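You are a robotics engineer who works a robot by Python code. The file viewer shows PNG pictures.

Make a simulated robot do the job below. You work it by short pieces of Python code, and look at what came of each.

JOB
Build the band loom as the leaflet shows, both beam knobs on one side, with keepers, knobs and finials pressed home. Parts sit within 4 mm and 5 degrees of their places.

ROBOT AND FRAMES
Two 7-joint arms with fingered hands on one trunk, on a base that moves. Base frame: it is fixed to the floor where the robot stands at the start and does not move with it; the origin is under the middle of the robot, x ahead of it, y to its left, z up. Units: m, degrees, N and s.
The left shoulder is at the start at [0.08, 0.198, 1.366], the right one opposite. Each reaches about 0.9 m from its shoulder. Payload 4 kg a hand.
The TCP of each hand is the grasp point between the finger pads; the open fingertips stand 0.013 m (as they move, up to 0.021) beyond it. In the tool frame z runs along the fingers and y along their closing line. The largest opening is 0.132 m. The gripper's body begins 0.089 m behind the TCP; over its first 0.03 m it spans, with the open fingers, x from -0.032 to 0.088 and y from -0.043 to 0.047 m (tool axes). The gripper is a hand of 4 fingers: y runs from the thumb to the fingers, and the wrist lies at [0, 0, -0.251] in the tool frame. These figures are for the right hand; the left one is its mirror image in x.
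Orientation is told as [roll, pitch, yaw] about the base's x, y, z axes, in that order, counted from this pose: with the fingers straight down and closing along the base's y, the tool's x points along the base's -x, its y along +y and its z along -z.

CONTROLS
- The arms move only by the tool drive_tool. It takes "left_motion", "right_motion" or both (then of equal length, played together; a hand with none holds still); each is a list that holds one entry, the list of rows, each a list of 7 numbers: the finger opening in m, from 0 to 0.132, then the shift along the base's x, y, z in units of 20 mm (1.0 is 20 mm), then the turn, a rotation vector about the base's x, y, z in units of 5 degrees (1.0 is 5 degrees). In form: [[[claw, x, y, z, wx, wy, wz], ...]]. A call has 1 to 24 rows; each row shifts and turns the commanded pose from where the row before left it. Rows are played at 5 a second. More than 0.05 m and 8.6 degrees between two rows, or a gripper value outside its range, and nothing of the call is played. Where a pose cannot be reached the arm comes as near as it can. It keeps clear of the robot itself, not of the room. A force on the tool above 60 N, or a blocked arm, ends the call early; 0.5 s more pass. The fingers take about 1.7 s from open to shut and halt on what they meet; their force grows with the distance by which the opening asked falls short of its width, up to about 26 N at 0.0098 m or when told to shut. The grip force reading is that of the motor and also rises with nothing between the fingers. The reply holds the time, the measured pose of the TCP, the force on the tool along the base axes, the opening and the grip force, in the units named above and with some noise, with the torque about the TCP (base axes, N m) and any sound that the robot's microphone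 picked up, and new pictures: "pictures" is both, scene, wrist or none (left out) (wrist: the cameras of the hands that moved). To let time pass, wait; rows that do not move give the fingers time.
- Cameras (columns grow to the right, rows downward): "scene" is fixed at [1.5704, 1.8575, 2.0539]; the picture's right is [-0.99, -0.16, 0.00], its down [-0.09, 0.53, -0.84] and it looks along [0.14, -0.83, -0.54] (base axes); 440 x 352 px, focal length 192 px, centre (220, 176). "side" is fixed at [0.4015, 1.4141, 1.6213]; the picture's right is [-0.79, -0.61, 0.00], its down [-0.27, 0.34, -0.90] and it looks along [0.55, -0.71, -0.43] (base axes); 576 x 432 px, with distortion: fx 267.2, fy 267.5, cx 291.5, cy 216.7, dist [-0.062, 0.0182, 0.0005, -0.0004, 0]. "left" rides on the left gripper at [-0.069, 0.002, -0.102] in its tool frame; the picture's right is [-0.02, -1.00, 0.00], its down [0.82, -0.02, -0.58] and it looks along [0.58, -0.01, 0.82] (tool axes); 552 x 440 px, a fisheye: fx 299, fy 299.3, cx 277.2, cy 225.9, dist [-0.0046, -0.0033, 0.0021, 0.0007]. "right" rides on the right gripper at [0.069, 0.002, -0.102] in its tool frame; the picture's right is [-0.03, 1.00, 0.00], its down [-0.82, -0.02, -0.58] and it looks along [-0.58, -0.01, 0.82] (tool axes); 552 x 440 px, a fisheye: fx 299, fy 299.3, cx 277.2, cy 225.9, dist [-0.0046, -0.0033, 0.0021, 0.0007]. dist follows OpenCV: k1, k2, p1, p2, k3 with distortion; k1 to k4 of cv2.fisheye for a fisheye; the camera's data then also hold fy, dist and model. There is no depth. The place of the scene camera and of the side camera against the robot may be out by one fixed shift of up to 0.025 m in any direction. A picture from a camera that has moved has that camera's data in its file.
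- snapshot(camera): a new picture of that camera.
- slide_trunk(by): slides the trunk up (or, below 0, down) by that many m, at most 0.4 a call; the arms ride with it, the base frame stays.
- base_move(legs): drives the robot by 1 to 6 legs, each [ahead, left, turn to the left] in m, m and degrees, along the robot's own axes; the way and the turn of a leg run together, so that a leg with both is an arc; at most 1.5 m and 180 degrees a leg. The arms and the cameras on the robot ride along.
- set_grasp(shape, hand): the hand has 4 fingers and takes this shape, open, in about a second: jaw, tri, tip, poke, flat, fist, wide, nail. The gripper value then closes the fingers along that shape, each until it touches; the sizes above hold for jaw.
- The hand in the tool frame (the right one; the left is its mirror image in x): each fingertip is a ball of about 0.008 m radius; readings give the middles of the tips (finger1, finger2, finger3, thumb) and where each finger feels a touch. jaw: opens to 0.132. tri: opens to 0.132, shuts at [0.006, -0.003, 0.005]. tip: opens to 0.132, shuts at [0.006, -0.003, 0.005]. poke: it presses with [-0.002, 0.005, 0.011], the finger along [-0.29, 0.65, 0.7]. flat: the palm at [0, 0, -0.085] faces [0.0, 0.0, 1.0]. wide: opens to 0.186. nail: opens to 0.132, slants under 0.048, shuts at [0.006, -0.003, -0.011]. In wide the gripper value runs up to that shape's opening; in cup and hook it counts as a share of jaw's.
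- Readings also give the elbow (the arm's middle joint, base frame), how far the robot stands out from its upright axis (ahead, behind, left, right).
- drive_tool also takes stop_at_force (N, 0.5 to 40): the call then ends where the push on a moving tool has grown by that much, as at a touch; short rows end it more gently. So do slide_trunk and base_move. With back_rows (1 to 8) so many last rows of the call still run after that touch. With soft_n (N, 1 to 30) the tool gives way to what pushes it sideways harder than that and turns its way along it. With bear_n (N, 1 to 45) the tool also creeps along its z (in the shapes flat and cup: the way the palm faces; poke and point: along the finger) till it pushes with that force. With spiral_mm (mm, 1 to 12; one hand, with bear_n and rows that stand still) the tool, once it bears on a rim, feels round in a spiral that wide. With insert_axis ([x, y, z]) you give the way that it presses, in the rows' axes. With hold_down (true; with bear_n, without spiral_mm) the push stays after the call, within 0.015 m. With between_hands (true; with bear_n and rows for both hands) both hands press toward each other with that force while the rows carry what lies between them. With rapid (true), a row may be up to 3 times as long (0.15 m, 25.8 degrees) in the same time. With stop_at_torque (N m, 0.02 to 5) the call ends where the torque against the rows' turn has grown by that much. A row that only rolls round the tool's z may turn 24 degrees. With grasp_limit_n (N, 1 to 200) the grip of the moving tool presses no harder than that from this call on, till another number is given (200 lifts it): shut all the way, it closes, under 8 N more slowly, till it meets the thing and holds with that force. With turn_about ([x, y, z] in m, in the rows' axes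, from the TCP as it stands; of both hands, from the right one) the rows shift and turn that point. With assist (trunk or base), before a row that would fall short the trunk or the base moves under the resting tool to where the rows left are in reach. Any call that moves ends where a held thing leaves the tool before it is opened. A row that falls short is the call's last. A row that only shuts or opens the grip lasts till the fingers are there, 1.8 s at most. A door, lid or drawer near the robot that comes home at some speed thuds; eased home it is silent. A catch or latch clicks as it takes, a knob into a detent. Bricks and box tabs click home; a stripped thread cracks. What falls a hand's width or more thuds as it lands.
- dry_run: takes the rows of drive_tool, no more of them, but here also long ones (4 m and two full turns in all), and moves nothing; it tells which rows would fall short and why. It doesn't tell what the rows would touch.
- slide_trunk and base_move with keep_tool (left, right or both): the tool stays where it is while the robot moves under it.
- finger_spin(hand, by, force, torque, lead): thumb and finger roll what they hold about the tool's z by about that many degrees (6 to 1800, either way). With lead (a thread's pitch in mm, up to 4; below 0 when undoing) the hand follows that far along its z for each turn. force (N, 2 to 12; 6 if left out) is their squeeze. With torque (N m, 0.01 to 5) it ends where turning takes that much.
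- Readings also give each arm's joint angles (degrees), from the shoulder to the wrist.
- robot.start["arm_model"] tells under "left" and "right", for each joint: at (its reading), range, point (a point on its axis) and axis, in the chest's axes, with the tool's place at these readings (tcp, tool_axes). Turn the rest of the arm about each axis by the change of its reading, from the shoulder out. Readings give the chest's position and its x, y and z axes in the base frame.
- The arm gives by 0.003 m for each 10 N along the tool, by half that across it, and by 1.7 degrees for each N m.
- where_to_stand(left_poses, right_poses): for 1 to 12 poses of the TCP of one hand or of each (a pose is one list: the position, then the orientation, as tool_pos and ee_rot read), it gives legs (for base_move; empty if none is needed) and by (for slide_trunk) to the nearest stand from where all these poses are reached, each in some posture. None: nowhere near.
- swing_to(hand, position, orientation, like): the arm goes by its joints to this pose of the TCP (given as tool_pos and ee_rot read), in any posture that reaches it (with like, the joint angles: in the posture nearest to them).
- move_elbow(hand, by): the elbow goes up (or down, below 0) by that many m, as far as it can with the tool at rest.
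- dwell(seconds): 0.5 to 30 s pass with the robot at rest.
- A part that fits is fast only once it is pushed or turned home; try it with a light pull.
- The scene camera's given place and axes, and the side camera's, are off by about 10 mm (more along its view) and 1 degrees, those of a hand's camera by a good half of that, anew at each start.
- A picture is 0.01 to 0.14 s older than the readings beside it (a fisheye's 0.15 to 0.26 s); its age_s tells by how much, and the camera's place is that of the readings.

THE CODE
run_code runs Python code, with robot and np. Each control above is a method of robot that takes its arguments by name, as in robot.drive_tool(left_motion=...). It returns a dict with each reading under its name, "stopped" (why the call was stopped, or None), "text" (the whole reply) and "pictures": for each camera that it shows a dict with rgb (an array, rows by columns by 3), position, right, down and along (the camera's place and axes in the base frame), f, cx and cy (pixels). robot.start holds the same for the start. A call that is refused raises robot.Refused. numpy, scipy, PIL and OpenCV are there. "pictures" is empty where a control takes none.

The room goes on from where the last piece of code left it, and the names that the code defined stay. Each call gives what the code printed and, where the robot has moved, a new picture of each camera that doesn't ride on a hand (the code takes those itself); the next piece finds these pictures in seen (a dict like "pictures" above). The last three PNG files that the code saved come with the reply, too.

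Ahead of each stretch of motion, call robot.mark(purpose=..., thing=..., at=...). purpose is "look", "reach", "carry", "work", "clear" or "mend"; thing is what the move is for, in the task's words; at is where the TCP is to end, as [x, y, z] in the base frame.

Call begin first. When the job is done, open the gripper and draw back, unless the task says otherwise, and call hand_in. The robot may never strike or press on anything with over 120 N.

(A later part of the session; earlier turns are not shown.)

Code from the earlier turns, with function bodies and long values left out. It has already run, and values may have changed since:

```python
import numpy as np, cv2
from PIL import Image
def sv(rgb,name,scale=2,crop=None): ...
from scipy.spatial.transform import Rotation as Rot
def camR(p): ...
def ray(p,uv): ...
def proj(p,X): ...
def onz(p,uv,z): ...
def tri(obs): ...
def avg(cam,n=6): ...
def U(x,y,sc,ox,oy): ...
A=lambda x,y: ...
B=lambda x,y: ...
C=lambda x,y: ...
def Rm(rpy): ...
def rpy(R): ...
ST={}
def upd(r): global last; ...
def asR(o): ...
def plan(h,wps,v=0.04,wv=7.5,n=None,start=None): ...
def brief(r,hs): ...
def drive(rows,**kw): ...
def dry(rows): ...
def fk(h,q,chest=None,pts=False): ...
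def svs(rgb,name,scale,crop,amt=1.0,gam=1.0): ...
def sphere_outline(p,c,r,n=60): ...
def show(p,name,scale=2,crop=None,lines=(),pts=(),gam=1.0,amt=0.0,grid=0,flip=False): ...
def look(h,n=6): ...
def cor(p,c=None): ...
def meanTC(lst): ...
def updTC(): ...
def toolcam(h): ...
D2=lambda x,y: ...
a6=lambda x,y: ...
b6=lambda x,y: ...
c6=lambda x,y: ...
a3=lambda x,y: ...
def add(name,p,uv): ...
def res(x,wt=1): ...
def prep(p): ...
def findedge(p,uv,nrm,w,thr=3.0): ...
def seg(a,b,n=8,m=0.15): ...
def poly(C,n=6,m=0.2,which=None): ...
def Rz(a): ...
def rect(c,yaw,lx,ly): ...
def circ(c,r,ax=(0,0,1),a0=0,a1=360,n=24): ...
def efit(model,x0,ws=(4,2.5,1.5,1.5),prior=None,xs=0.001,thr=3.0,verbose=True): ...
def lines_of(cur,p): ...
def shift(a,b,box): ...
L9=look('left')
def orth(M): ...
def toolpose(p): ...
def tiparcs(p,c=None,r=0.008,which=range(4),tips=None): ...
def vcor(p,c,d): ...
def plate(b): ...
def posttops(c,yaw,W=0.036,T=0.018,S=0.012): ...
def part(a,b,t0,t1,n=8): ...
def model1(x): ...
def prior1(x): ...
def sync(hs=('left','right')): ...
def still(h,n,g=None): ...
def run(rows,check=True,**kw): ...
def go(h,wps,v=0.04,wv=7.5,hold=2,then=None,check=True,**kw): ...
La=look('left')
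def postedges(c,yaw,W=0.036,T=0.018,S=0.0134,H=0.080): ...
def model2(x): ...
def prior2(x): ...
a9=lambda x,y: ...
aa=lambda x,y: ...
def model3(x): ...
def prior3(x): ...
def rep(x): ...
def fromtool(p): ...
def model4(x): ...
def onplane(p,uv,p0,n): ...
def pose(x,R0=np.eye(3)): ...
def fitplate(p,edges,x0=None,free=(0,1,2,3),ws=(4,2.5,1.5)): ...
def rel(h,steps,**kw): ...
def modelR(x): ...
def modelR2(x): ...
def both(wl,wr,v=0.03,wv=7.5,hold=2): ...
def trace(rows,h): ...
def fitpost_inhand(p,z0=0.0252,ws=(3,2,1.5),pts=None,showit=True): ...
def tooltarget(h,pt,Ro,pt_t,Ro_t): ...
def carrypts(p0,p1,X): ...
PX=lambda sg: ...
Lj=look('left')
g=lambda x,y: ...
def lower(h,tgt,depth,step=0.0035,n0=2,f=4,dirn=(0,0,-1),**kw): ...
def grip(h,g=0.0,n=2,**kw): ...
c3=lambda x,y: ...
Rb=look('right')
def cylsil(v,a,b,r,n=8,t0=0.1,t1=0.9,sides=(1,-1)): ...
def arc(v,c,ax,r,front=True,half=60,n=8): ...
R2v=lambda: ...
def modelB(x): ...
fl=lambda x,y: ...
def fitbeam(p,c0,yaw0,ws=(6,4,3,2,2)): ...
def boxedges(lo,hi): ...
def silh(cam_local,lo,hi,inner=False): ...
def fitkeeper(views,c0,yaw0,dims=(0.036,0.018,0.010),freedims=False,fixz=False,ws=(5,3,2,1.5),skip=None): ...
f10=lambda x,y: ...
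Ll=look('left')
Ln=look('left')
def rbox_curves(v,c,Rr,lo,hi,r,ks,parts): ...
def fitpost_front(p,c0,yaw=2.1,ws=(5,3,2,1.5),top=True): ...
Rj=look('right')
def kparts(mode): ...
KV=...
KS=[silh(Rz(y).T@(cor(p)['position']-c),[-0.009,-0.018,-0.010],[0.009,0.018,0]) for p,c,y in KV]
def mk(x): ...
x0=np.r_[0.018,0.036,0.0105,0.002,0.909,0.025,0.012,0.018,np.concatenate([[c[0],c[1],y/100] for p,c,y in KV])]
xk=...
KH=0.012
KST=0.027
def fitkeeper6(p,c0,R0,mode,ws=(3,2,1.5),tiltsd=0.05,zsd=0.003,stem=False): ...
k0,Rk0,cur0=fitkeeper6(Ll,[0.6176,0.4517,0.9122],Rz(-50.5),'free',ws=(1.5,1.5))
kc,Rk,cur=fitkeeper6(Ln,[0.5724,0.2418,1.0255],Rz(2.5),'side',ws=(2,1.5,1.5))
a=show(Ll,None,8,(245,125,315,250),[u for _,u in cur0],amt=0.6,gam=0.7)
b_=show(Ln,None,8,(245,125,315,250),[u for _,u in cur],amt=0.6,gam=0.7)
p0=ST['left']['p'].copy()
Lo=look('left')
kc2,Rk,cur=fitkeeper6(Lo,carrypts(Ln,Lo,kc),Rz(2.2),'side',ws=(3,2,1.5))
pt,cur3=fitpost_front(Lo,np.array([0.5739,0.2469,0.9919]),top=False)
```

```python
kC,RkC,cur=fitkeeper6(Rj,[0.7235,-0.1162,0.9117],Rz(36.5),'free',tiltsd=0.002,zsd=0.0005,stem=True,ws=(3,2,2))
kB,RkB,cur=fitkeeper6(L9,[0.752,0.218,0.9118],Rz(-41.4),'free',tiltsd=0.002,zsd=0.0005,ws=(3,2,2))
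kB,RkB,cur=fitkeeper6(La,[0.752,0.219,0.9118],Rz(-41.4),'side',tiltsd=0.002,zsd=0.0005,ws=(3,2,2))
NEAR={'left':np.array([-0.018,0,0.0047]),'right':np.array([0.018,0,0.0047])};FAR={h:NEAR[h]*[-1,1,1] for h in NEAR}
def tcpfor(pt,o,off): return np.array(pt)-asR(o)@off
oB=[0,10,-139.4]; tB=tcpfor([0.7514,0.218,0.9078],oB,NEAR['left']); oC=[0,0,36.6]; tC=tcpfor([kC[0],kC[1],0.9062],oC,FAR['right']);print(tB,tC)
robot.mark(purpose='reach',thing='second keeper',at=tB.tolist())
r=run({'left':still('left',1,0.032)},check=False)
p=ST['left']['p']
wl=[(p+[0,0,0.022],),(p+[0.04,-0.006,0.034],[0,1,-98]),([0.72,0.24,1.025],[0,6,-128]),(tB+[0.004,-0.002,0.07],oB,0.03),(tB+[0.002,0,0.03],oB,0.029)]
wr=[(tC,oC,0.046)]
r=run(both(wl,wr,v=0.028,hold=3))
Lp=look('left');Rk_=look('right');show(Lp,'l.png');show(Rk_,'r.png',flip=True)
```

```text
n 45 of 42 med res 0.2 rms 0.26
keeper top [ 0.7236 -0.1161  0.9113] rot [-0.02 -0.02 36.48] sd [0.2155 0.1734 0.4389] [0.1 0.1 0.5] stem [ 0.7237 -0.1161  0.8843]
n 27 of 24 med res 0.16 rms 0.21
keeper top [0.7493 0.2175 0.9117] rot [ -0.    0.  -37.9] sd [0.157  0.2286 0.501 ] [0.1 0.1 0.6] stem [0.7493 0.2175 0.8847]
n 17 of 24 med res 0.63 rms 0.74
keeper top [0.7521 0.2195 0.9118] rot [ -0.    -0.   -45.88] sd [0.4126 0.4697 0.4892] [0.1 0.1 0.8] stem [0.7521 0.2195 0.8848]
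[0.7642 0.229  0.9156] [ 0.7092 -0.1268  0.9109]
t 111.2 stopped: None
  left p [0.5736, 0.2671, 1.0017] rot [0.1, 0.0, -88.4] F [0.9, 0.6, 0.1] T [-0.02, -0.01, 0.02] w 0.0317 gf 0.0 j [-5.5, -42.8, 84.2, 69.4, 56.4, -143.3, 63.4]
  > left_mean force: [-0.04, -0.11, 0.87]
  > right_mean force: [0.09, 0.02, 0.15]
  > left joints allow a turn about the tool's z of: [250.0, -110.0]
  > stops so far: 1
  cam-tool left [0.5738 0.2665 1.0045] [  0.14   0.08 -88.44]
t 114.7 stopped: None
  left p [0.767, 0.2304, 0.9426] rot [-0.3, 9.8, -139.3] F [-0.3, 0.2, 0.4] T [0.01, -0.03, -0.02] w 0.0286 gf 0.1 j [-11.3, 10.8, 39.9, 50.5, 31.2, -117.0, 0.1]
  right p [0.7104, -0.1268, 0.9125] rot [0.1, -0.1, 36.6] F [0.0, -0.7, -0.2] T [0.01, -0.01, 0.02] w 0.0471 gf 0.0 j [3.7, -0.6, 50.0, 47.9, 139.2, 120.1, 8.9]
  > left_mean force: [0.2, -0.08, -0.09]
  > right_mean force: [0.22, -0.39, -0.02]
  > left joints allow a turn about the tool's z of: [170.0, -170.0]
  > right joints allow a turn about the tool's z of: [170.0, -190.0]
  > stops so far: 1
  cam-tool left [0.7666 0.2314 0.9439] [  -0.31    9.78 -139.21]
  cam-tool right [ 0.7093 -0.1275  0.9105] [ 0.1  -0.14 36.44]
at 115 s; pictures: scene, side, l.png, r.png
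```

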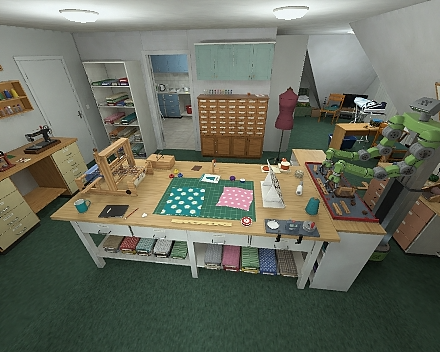

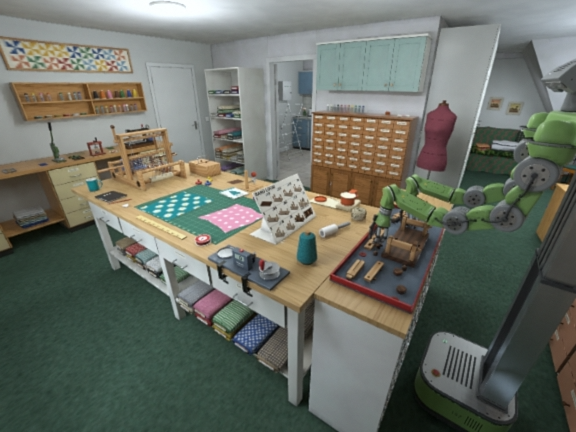

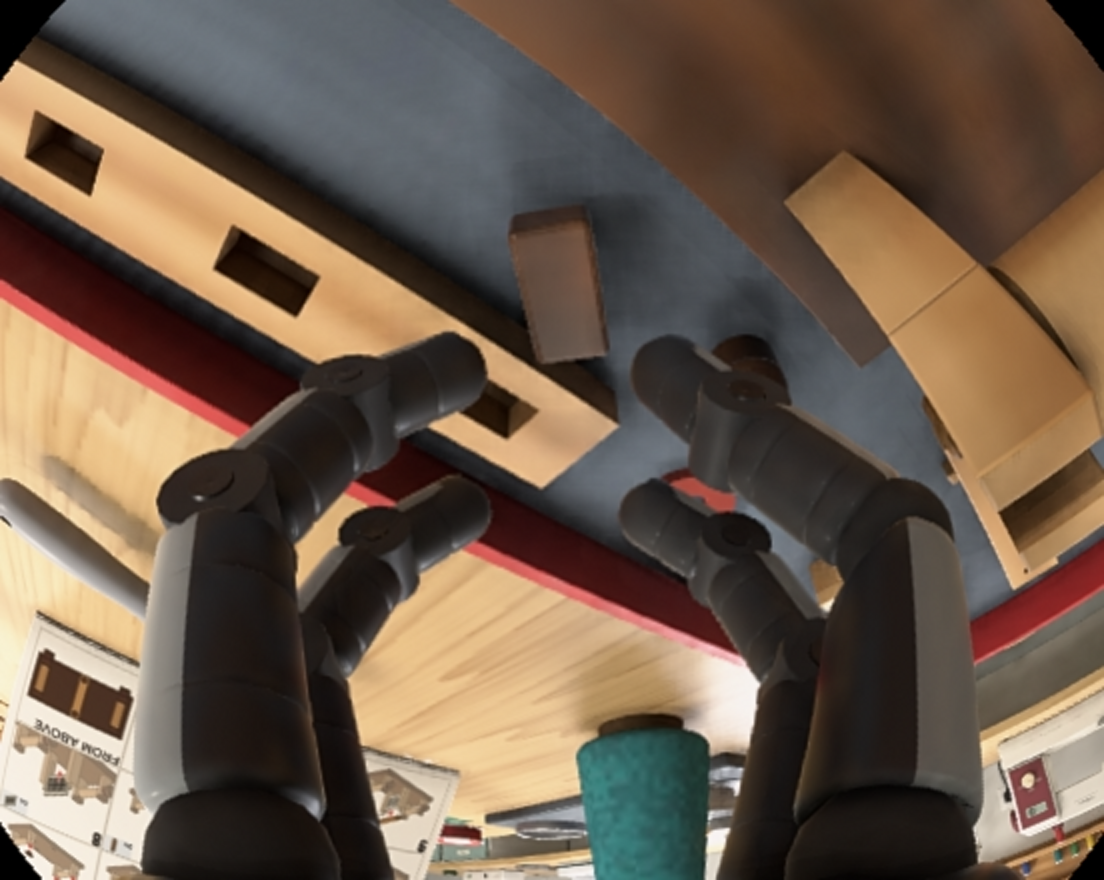

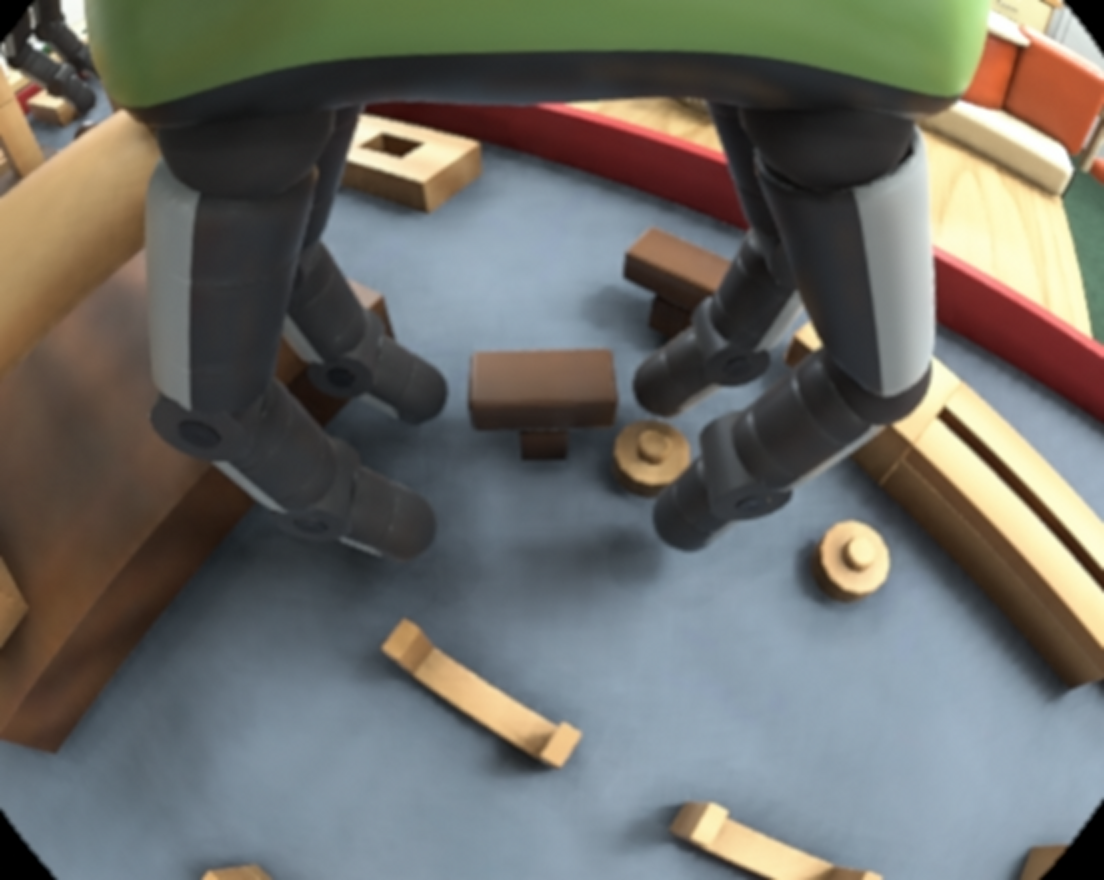

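```python
kB,RkB,cur=fitkeeper6(Lp,[0.7514,0.2185,0.912],Rz(-41.4),'free',tiltsd=0.002,zsd=0.001,ws=(5,3,2,1.5))
kC,RkC,cur2=fitkeeper6(Rk_,[0.7236,-0.1161,0.9113],Rz(36.5),'free',tiltsd=0.002,zsd=0.001,stem=True,ws=(4,3,2,2))
print(ST['right']['p']+ST['right']['R']@FAR['right'])
show(Lp,'a.png',6,(220,80,340,220),[u for _,u in cur],amt=0.6,gam=0.7)
print(onz(cor(Lp),[D2(617,426),D2(541,488),D2(300,225)],0.9035),onz(cor(Lp),[D2(786,204),D2(845,152)],0.9135))
```

```text
n 25 of 22 med res 0.08 rms 0.18
keeper top [0.7509 0.2185 0.9127] rot [  0.    -0.   -38.51] sd [0.2421 0.1742 0.506 ] [0.1 0.1 0.5] stem [0.7509 0.2185 0.8857]
n 45 of 42 med res 0.28 rms 0.39
keeper top [ 0.7241 -0.1169  0.9107] rot [-0.01 -0.02 36.93] sd [0.2479 0.1847 0.4077] [0.1 0.1 0.5] stem [ 0.7241 -0.1169  0.8837]
[ 0.7238 -0.1168  0.9058]
[[0.7748 0.2623 0.9035]
 [0.8095 0.2637 0.9035]
 [0.7786 0.1612 0.9035]] [[0.6999 0.236  0.9135]
 [0.6824 0.2352 0.9135]]
at 115 s; pictures: a.png
```

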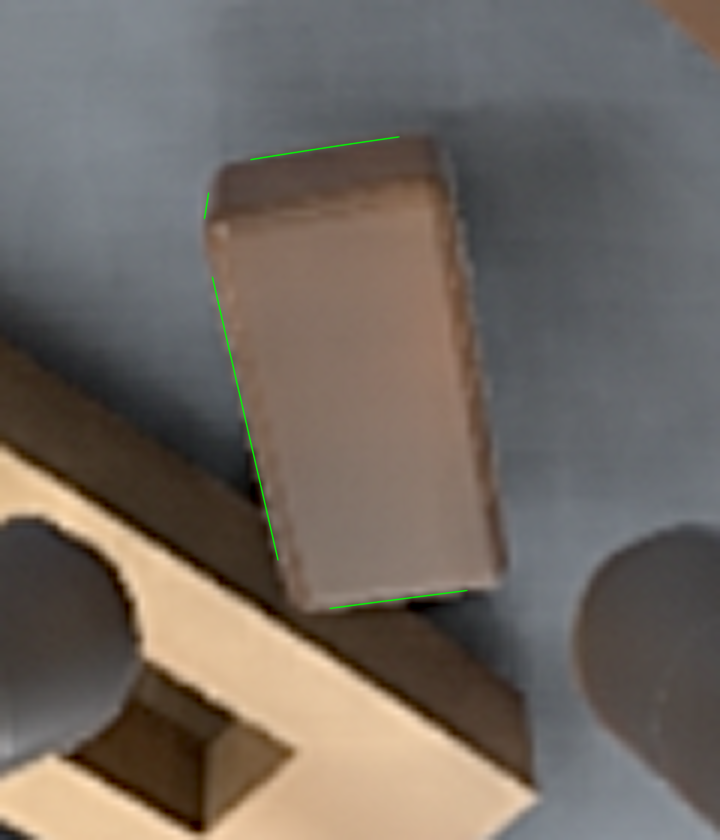

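```python
tB=tcpfor([0.7515,0.2178,0.9075],oB,NEAR['left'])
rows=plan('left',[(tB+[0,0,0.014],oB,0.027),(tB,oB,0.027)],v=0.006)
r=run({'left':rows},stop_at_force=3)
if not r['stopped']:
    r=run({'left':still('left',4,0.0),'right':still('right',4,0.0)},check=False);print(r['left_fingertips'],r['right_fingertips'])
Lq=look('left');Rl=look('right');show(Lq,'l.png');show(Rl,'r.png',flip=True)
```

```text
t 116.5 stopped: None
  left p [0.7651, 0.2273, 0.9139] rot [-0.2, 10.2, -139.6] F [0.2, -0.2, 0.5] T [0.01, 0.01, 0.03] w 0.0282 gf 0.1 j [-11.8, 10.9, 36.5, 50.1, 28.0, -111.0, -2.5]
  > left joints allow a turn about the tool's z of: [170.0, -180.0]
  > stops so far: 1
  cam-tool left [0.7641 0.2274 0.9156] [  -0.09   10.24 -139.63]
t 122.3 stopped: None
  left p [0.765, 0.2274, 0.914] rot [-0.2, 10.2, -139.6] F [1.1, 0.7, 0.6] T [0.02, 0.02, 0.01] w 0.0127 gf 11.8 j [-11.8, 10.9, 36.5, 50.2, 27.9, -111.0, -2.5]
  right p [0.7104, -0.1268, 0.9124] rot [0.1, -0.1, 36.6] F [0.0, -0.4, -0.3] T [-0.05, 0.0, 0.0] w 0.008 gf 26.5 j [3.7, -0.6, 50.0, 47.9, 139.2, 120.1, 8.9]
  > left_mean force: [0.0, 0.06, 0.03]
  > left_touch: [[-0.0195, 0.0102, 0.0036], -, -, [-0.0178, -0.0089, 0.0039]]
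  > right_mean force: [0.1, 0.06, 0.07]
  > right_touch: [-, [-0.0179, 0.0186, 0.0041], [-0.018, -0.018, 0.0052], -]
  > left joints allow a turn about the tool's z of: [170.0, -180.0]
  > right joints allow a turn about the tool's z of: [170.0, -190.0]
  > stops so far: 1
  cam-tool left [0.764  0.2275 0.9156] [  -0.09   10.26 -139.64]
  cam-tool right [ 0.7094 -0.1274  0.9105] [ 0.1  -0.14 36.45]
[[-0.0187, 0.0147, 0.0036], [0.0183, 0.0098, 0.0027], [0.0182, -0.0022, 0.0013], [-0.0186, -0.013, 0.0044]] [[0.0176, 0.0045, 0.0042], [-0.0182, 0.0227, 0.0033], [-0.0183, -0.023, 0.0059], [0.0176, -0.004, 0.0042]]
at 124 s; pictures: scene, side, l.png, r.png
```

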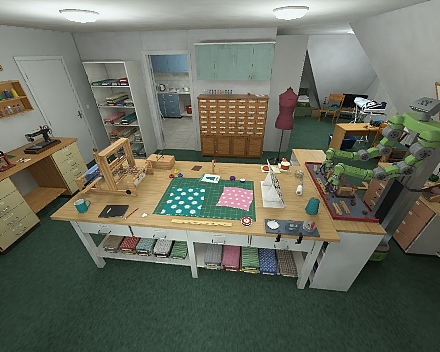

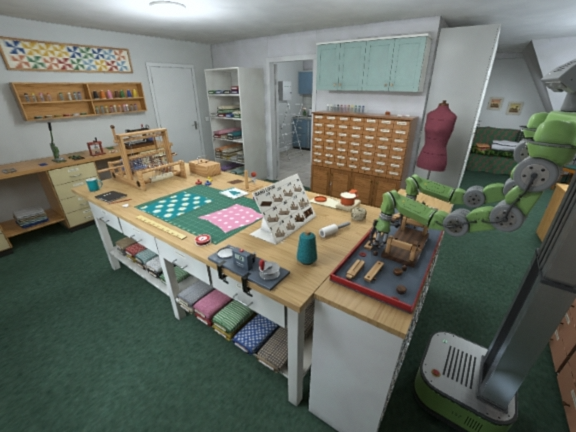

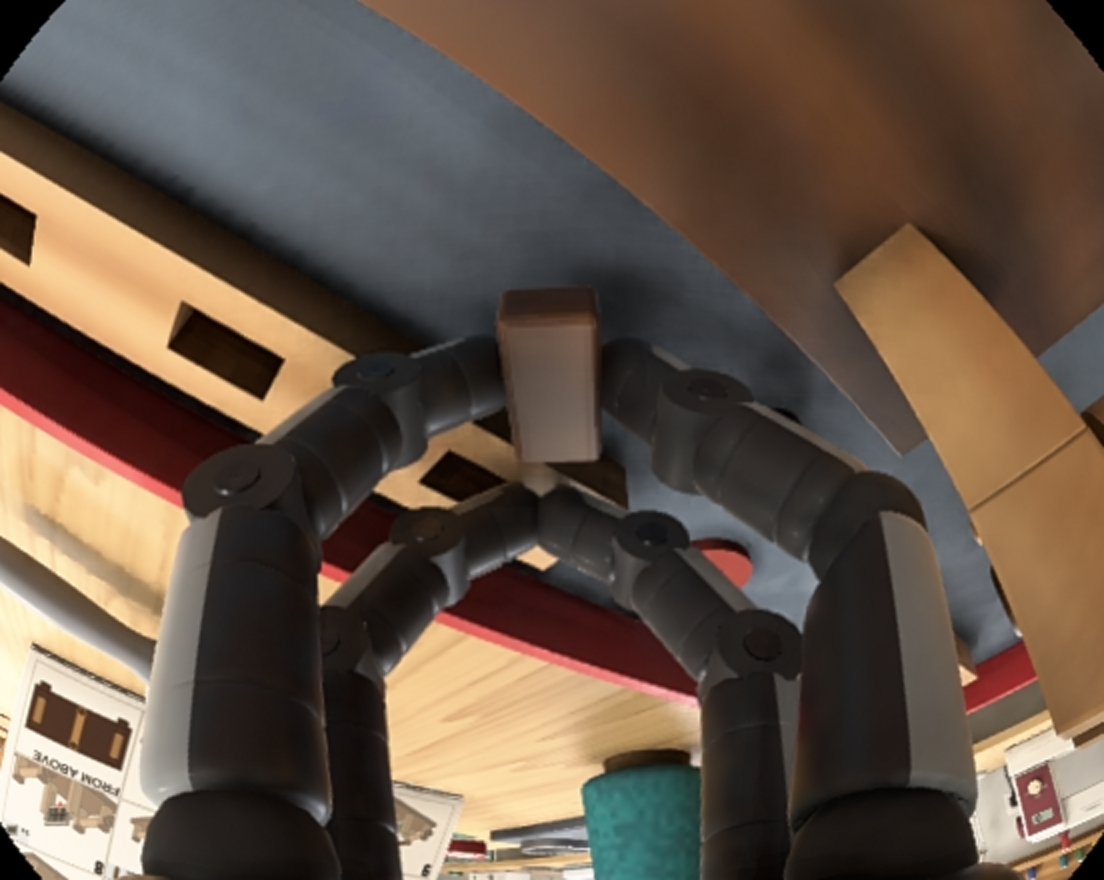

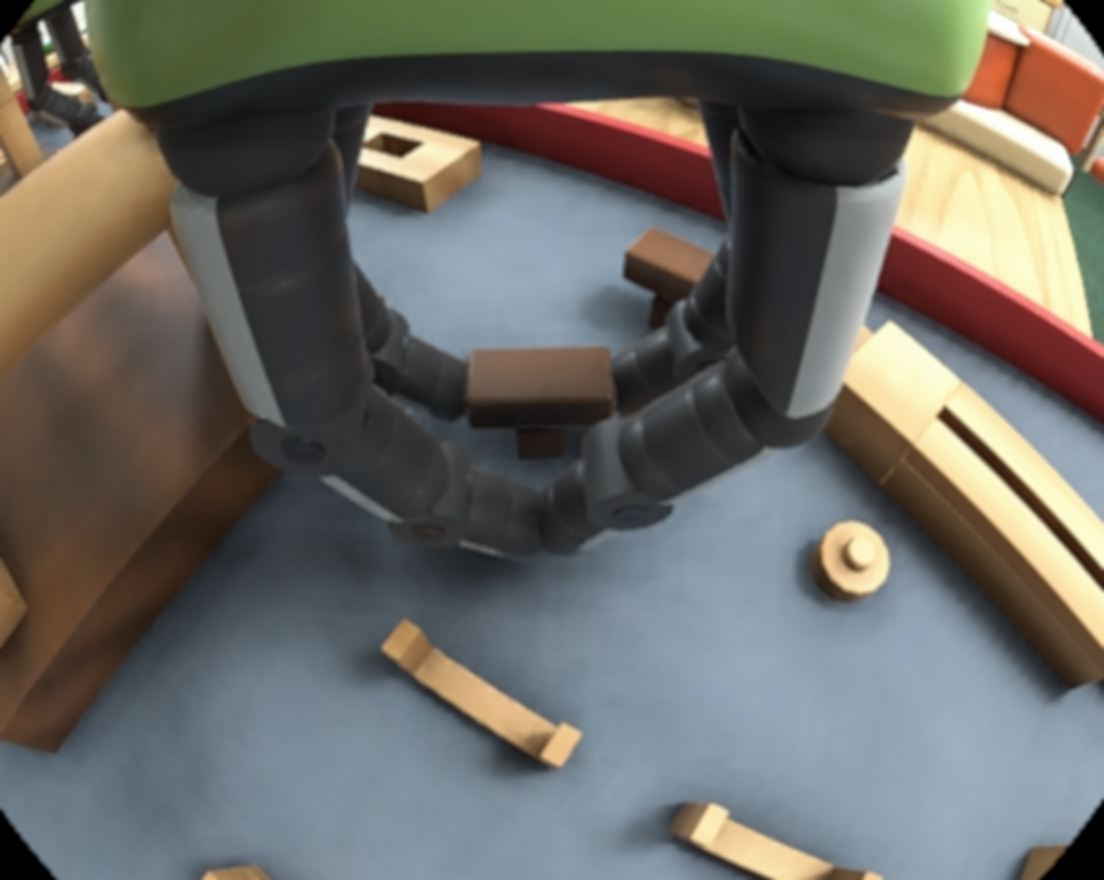

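```python
kB,RkB,cur=fitkeeper6(Lq,[0.7512,0.2183,0.912],Rz(-46),'side',tiltsd=0.02,zsd=0.001,ws=(5,3,2,1.5))
kC,RkC,cur2=fitkeeper6(Rl,[0.7238,-0.1165,0.9108],Rz(36.8),'end',tiltsd=0.02,zsd=0.001,stem=True,ws=(4,3,2,2))
yawonly=lambda R:Rz(Rot.from_matrix(R).as_euler('xyz',degrees=True)[2])
tl=tooltarget('left',kB,yawonly(RkB),[0.6897,0.2515,1.026],Rz(2.1));tr=tooltarget('right',kC,yawonly(RkC),[0.699,-0.0303,1.025],Rz(2.1));print(tl[0],rpy(tl[1]),tr[0],rpy(tr[1]))
robot.mark(purpose='carry',thing='second and third keepers',at=tl[0].tolist())
pl=ST['left']['p'];pr=ST['right']['p']
wl=[(pl+[0.002,0,0.04],),(pl+[-0.004,0.008,0.098],[0,10,-126]),(tl[0]+[0.018,-0.006,0.012],[0,10,rpy(tl[1])[2]-8]),tl]
wr=[(pr+[0,0,0.04],),(pr+[-0.008,0.018,0.098],[0,0,24]),(tr[0]+[0.004,-0.02,0.012],[0,0,6]),tr]
r=run(both(wl,wr,v=0.026,hold=3))
Lr=look('left');Rm_=look('right');show(Lr,'l.png');show(Rm_,'r.png',flip=True)
```

```text
n 26 of 32 med res 0.21 rms 0.76
keeper top [0.7529 0.2177 0.9115] rot [  5.5    4.56 -43.  ] sd [0.3466 0.2466 0.7434] [1.8 1.2 0.4] stem [0.7531 0.221  0.8847]
n 29 of 26 med res 0.14 rms 0.34
keeper top [ 0.725  -0.1152  0.9093] rot [ 0.28 -0.18 37.06] sd [0.49   0.4408 0.6653] [1.  0.8 1. ] stem [ 0.725  -0.115   0.8823]
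[0.6905 0.2662 1.0301] [ -0.0905  10.2578 -94.5349] [ 0.6791 -0.0314  1.0261] [ 0.0988 -0.1371  1.4836]
t 126.2 stopped: stopped in row 9 (left hand): the held thing left the tool; the commanded pose is now the measured one
  left p [0.7301, 0.2509, 1.0353] rot [0.4, 10.0, -110.9] F [-0.6, -0.5, -0.3] T [0.0, 0.0, 0.05] w 0.0 gf 0.1 j [-10.8, 0.7, 65.1, 45.7, 43.5, -139.8, 40.0]
  right p [0.694, -0.077, 1.0311] rot [-0.2, 0.1, 14.2] F [-0.5, -0.2, 0.0] T [0.01, -0.02, -0.01] w 0.008 gf 26.1 j [-2.8, -7.4, 69.6, 50.8, 119.0, 148.7, 17.8]
  > right_touch: [-, [-0.0173, 0.0175, 0.0039], [-0.0178, -0.0173, 0.005], -]
  > left joints allow a turn about the tool's z of: [230.0, -140.0]
  > right joints allow a turn about the tool's z of: [160.0, -200.0]
  > heard: thud
  > stops so far: 1
  > stopped in row 9 (left hand): the held thing left the tool; the commanded pose is now the measured one
  cam-tool left [0.7313 0.2516 1.0377] [   0.45   10.05 -110.79]
  cam-tool right [ 0.6914 -0.0797  1.0301] [-0.19  0.11 14.1 ]
at 128 s; pictures: scene, side, l.png, r.png
```

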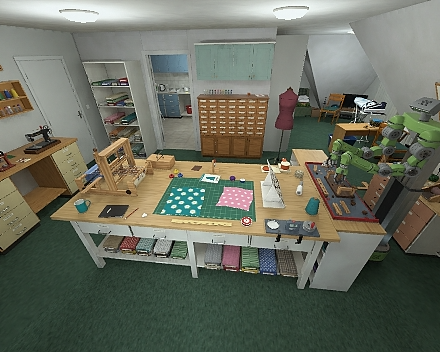

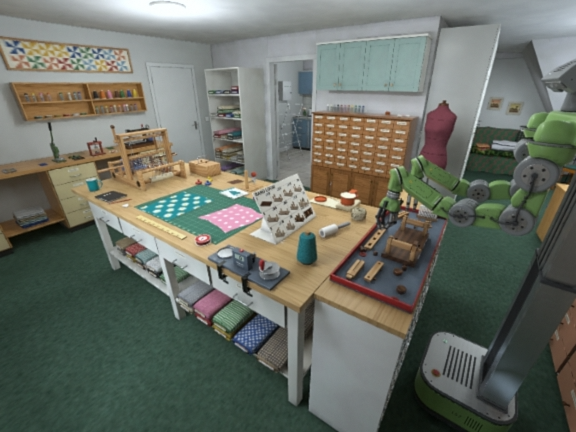

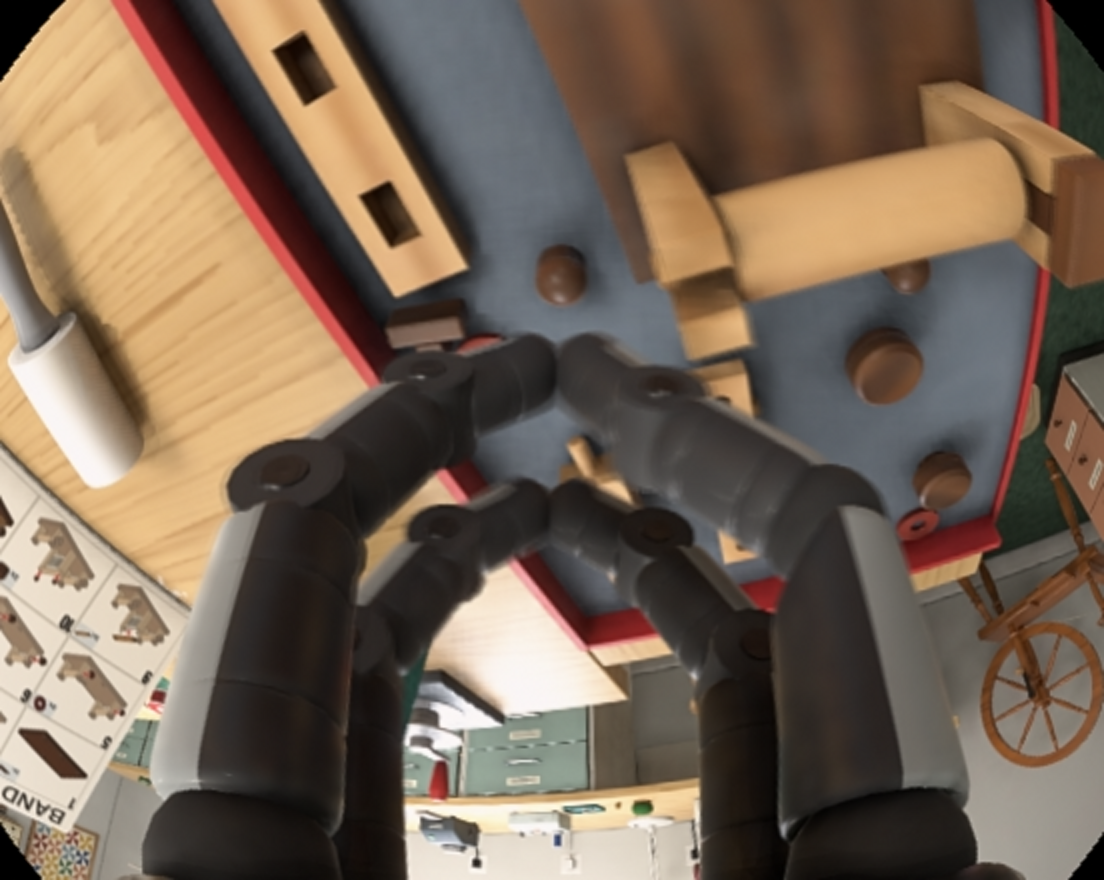

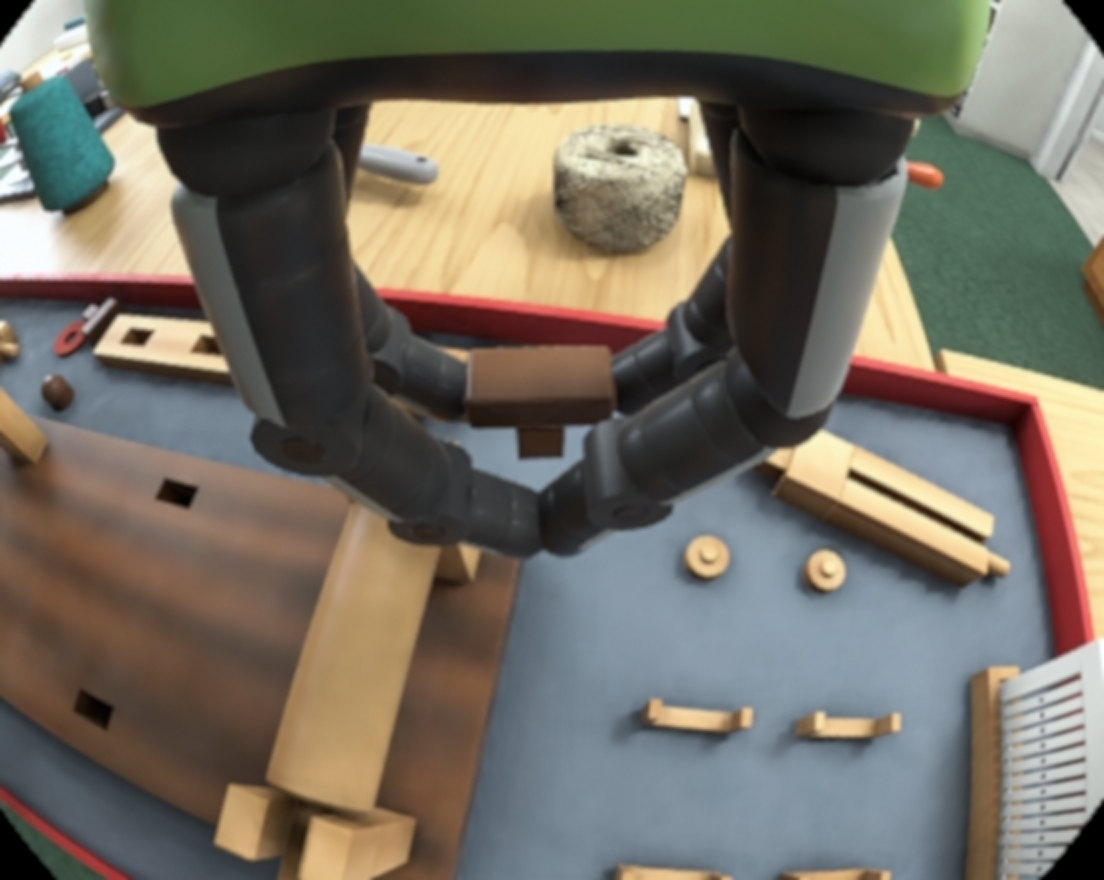

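```python
show(Lr,'b.png',10,(170,125,270,195),amt=0.6,gam=0.7)
robot.mark(purpose='carry',thing='keeper in the right hand',at=[0.681,-0.031,1.004])
r=go('right',[(tr[0]+[0.004,-0.015,0.008],[0,0,5]),(tr[0]+[0.001,0,0],tr[1])],v=0.02,hold=3)
Rn=look('right');show(Rn,'r.png',flip=True)
kC2,RkC,cur2=fitkeeper6(Rn,carrypts(Rl,Rn,kC),Rz(2.1),'end',tiltsd=0.02,zsd=0.001,stem=True,ws=(4,3,2,2))
show(Rn,'a.png',8,(215,150,345,290),[u for _,u in cur2],amt=1,flip=True)
```

```text
t 129.6 stopped: None
  right p [0.6802, -0.0288, 1.0286] rot [0.1, -0.2, 1.5] F [0.4, -0.4, -0.3] T [0.03, -0.01, 0.0] w 0.008 gf 25.8 j [-9.1, -8.9, 67.3, 55.1, 119.1, 148.9, 36.8]
  > left_mean force: [0.13, -0.07, 0.2]
  > right_mean force: [0.23, 0.33, -0.12]
  > right_touch: [-, [-0.0179, 0.0174, 0.0041], [-0.0176, -0.0179, 0.0061], -]
  > right joints allow a turn about the tool's z of: [140.0, -220.0]
  > stops so far: 1
  cam-tool right [ 0.6784 -0.03    1.0278] [ 0.14 -0.23  1.45]
n 29 of 26 med res 0.15 rms 0.32
keeper top [ 0.6972 -0.029   1.0283] rot [ 0.4  -0.99  2.25] sd [0.5995 0.3795 0.6929] [1.2 0.7 1. ] stem [ 0.6977 -0.0288  1.0013]
at 130 s; pictures: scene, side, b.png, r.png, a.png
```

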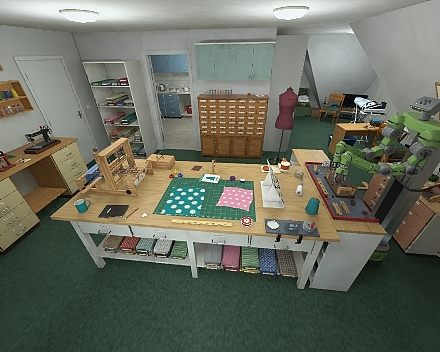

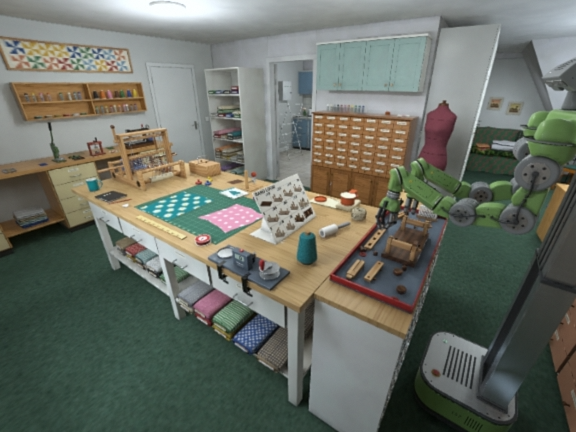

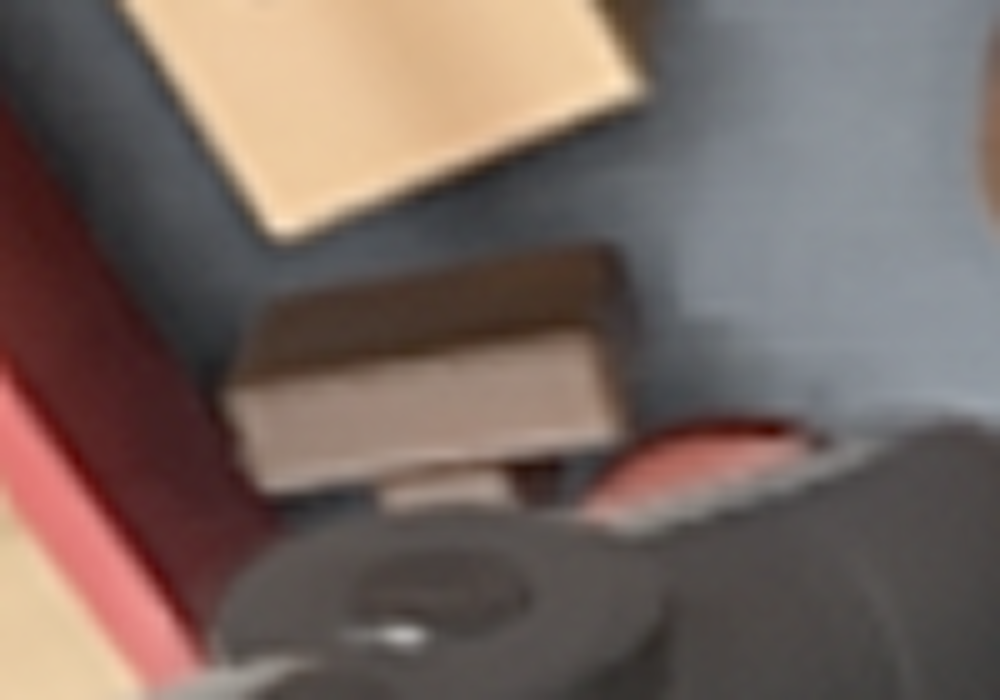

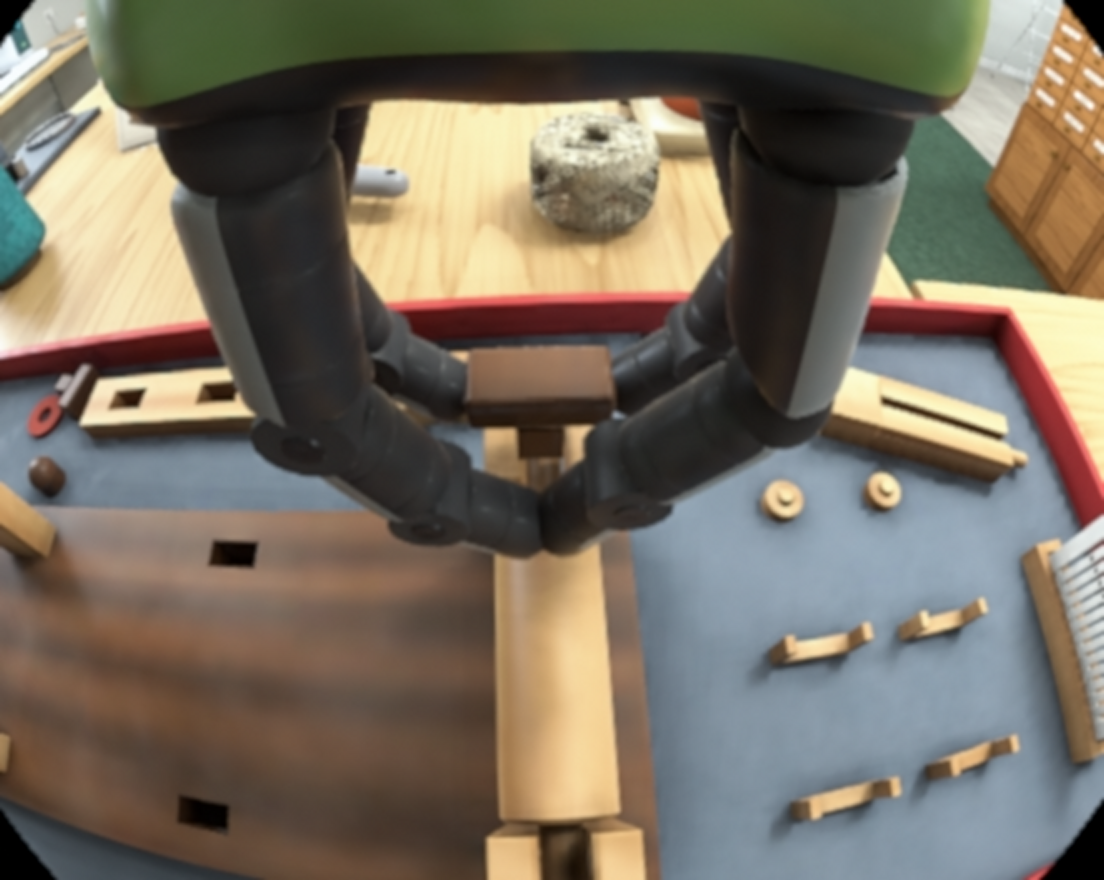

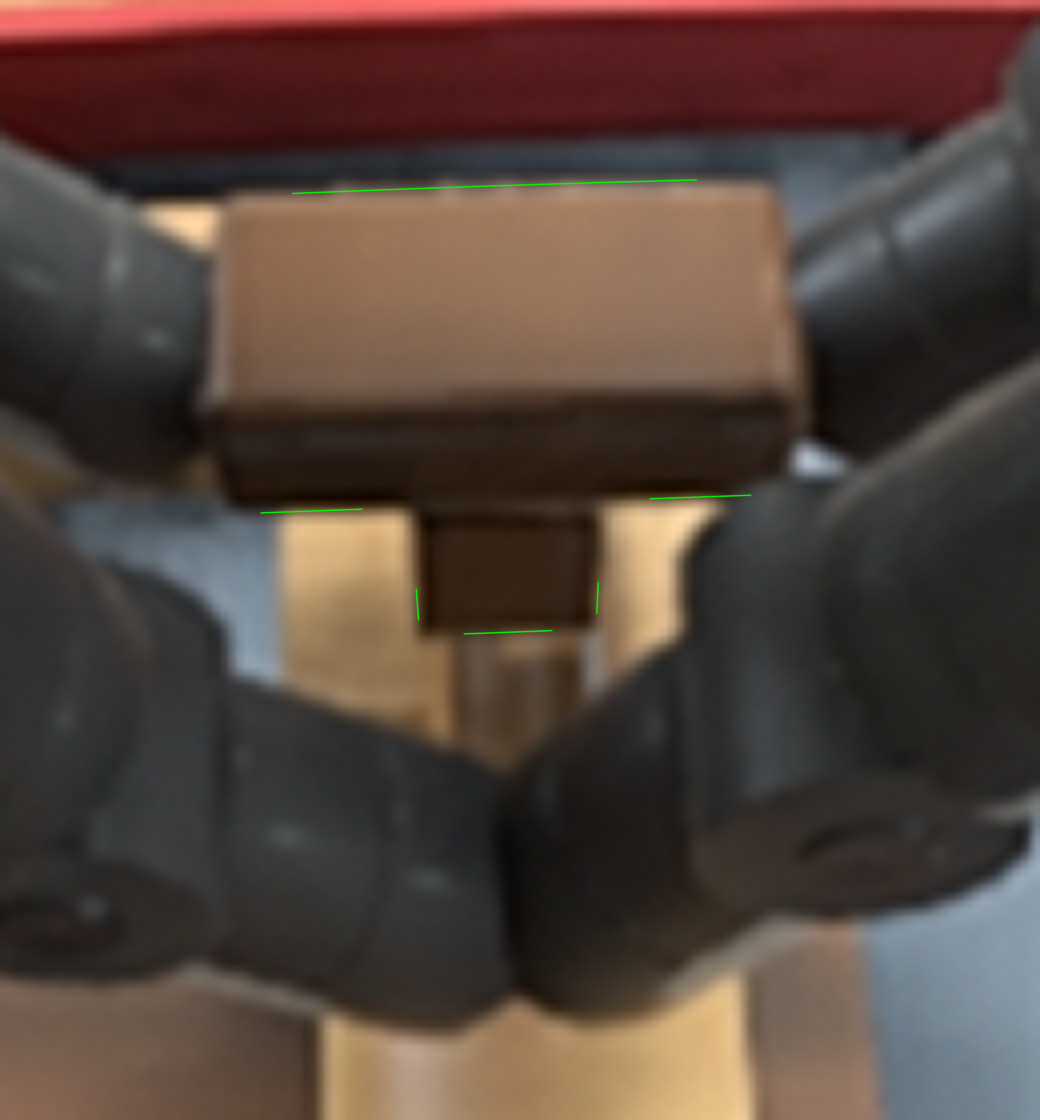

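```python
b,cur=fitplate(Rn,[('NM',(0,1,2,3)),('FM',(0,1,2,3)),(0,0.2,0.7),(1,0.15,0.7)],ws=(5,3,2,2))
fr=plate(b)['FRc']+[0,0,0.078];print(fr)
f8=lambda x,y:np.array([345-1,290-1])-U(x,y,8,0,0)
print(onz(cor(Rn),[f8(280,600),f8(416,650),f8(608,640)],fr[2]))
ktool=ST['right']['R'].T@(kC2-ST['right']['p']);print(ktool, toolpose(Rk_)[1].T@(np.array([0.7241,-0.1169,0.9107])-toolpose(Rk_)[0]))
stem=kC2+RkC@[0,0,-KST]; d=fr-stem;print(d)
assert np.abs(d[:2]).max()<0.004
p0=ST['right']['p'].copy()
robot.mark(purpose='work',thing='keeper pressed into the far right fork',at=(p0+[d[0],d[1],d[2]-0.015]).tolist())
r=lower('right',(p0+[d[0]+0.0003,d[1],-0.005],ST['right']['R']),-d[2]+0.015-0.005+0.002,step=0.0025,f=9)
print(ST['right']['p']-p0)
Ro=look('right');show(Ro,'a.png',8,(215,150,345,290),amt=1,flip=True)
```

```text
n 64 of 64 med res 0.27 rms 0.35
plate [0.635  0.1079 0.9128 0.0218] d [-1.4973 -1.0565 -1.2757  0.3775] sd [0.1247 0.1135 0.2217 1.0683]
[ 0.6983 -0.0299  0.9908]
[[ 0.6984 -0.0122  0.9908]
 [ 0.6941 -0.0223  0.9908]
 [ 0.6948 -0.0363  0.9908]]
[-0.0188  0.0005 -0.0004] [-0.0182 -0.0002 -0.0002]
[ 0.0007 -0.0011 -0.0104]
t 133.3 stopped: None
  right p [0.6802, -0.0303, 1.0011] rot [0.1, -0.2, 1.6] F [0.0, -0.3, 1.7] T [0.01, 0.01, 0.01] w 0.008 gf 26.1 j [-8.9, -7.7, 60.8, 58.1, 123.2, 143.7, 40.7]
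  > right_touch: [-, [-0.0178, 0.0177, 0.0046], [-0.0181, -0.0187, 0.0037], -]
  > right joints allow a turn about the tool's z of: [140.0, -230.0]
  > stops so far: 1
  cam-tool right [ 0.6806 -0.0305  1.0011] [ 0.04 -0.32  1.48]
[ 0.0022 -0.0005 -0.0267]
at 134 s; pictures: scene, side, a.png
```

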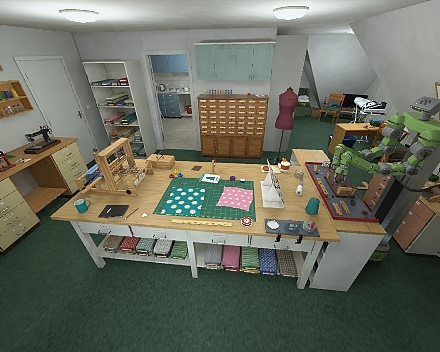

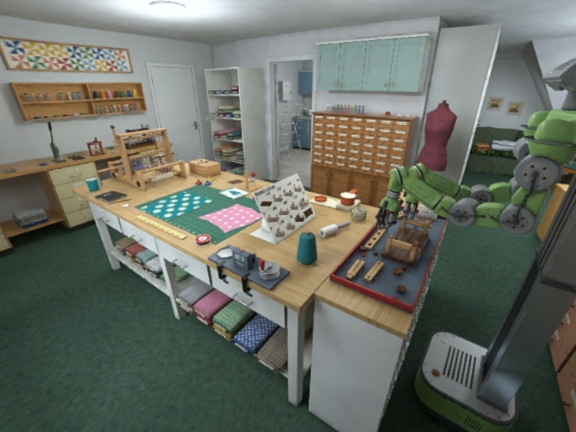

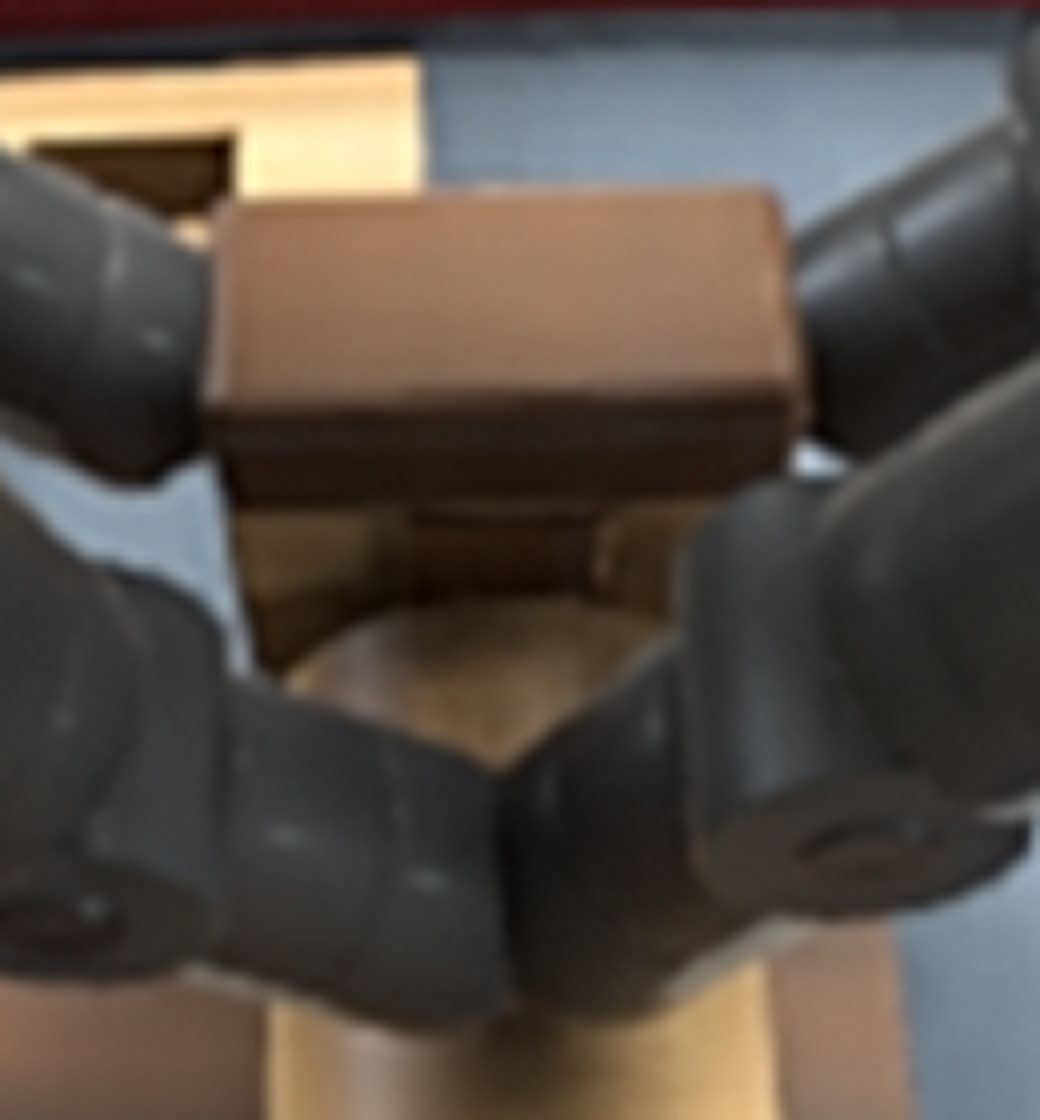

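```python
r=rel('right',[(0,0,-0.001)]*5,stop_at_force=10)
Ro=look('right');show(Ro,'a.png',8,(215,150,345,290),amt=1,flip=True)
```

```text
t 137.4 stopped: None
  right p [0.6826, -0.0305, 0.9998] rot [0.1, -0.7, 1.5] F [0.7, 0.2, 8.9] T [-0.03, -0.14, 0.01] w 0.0081 gf 26.2 j [-8.9, -7.4, 60.0, 58.6, 123.8, 143.0, 41.3]
  > right_touch: [-, [-0.018, 0.0179, 0.0032], [-0.018, -0.0177, 0.0041], -]
  > right joints allow a turn about the tool's z of: [140.0, -230.0]
  > heard: snap
  > stops so far: 1
  cam-tool right [ 0.6808 -0.0311  1.0003] [-0.02 -0.8   1.43]
at 138 s; pictures: scene, side, a.png
```

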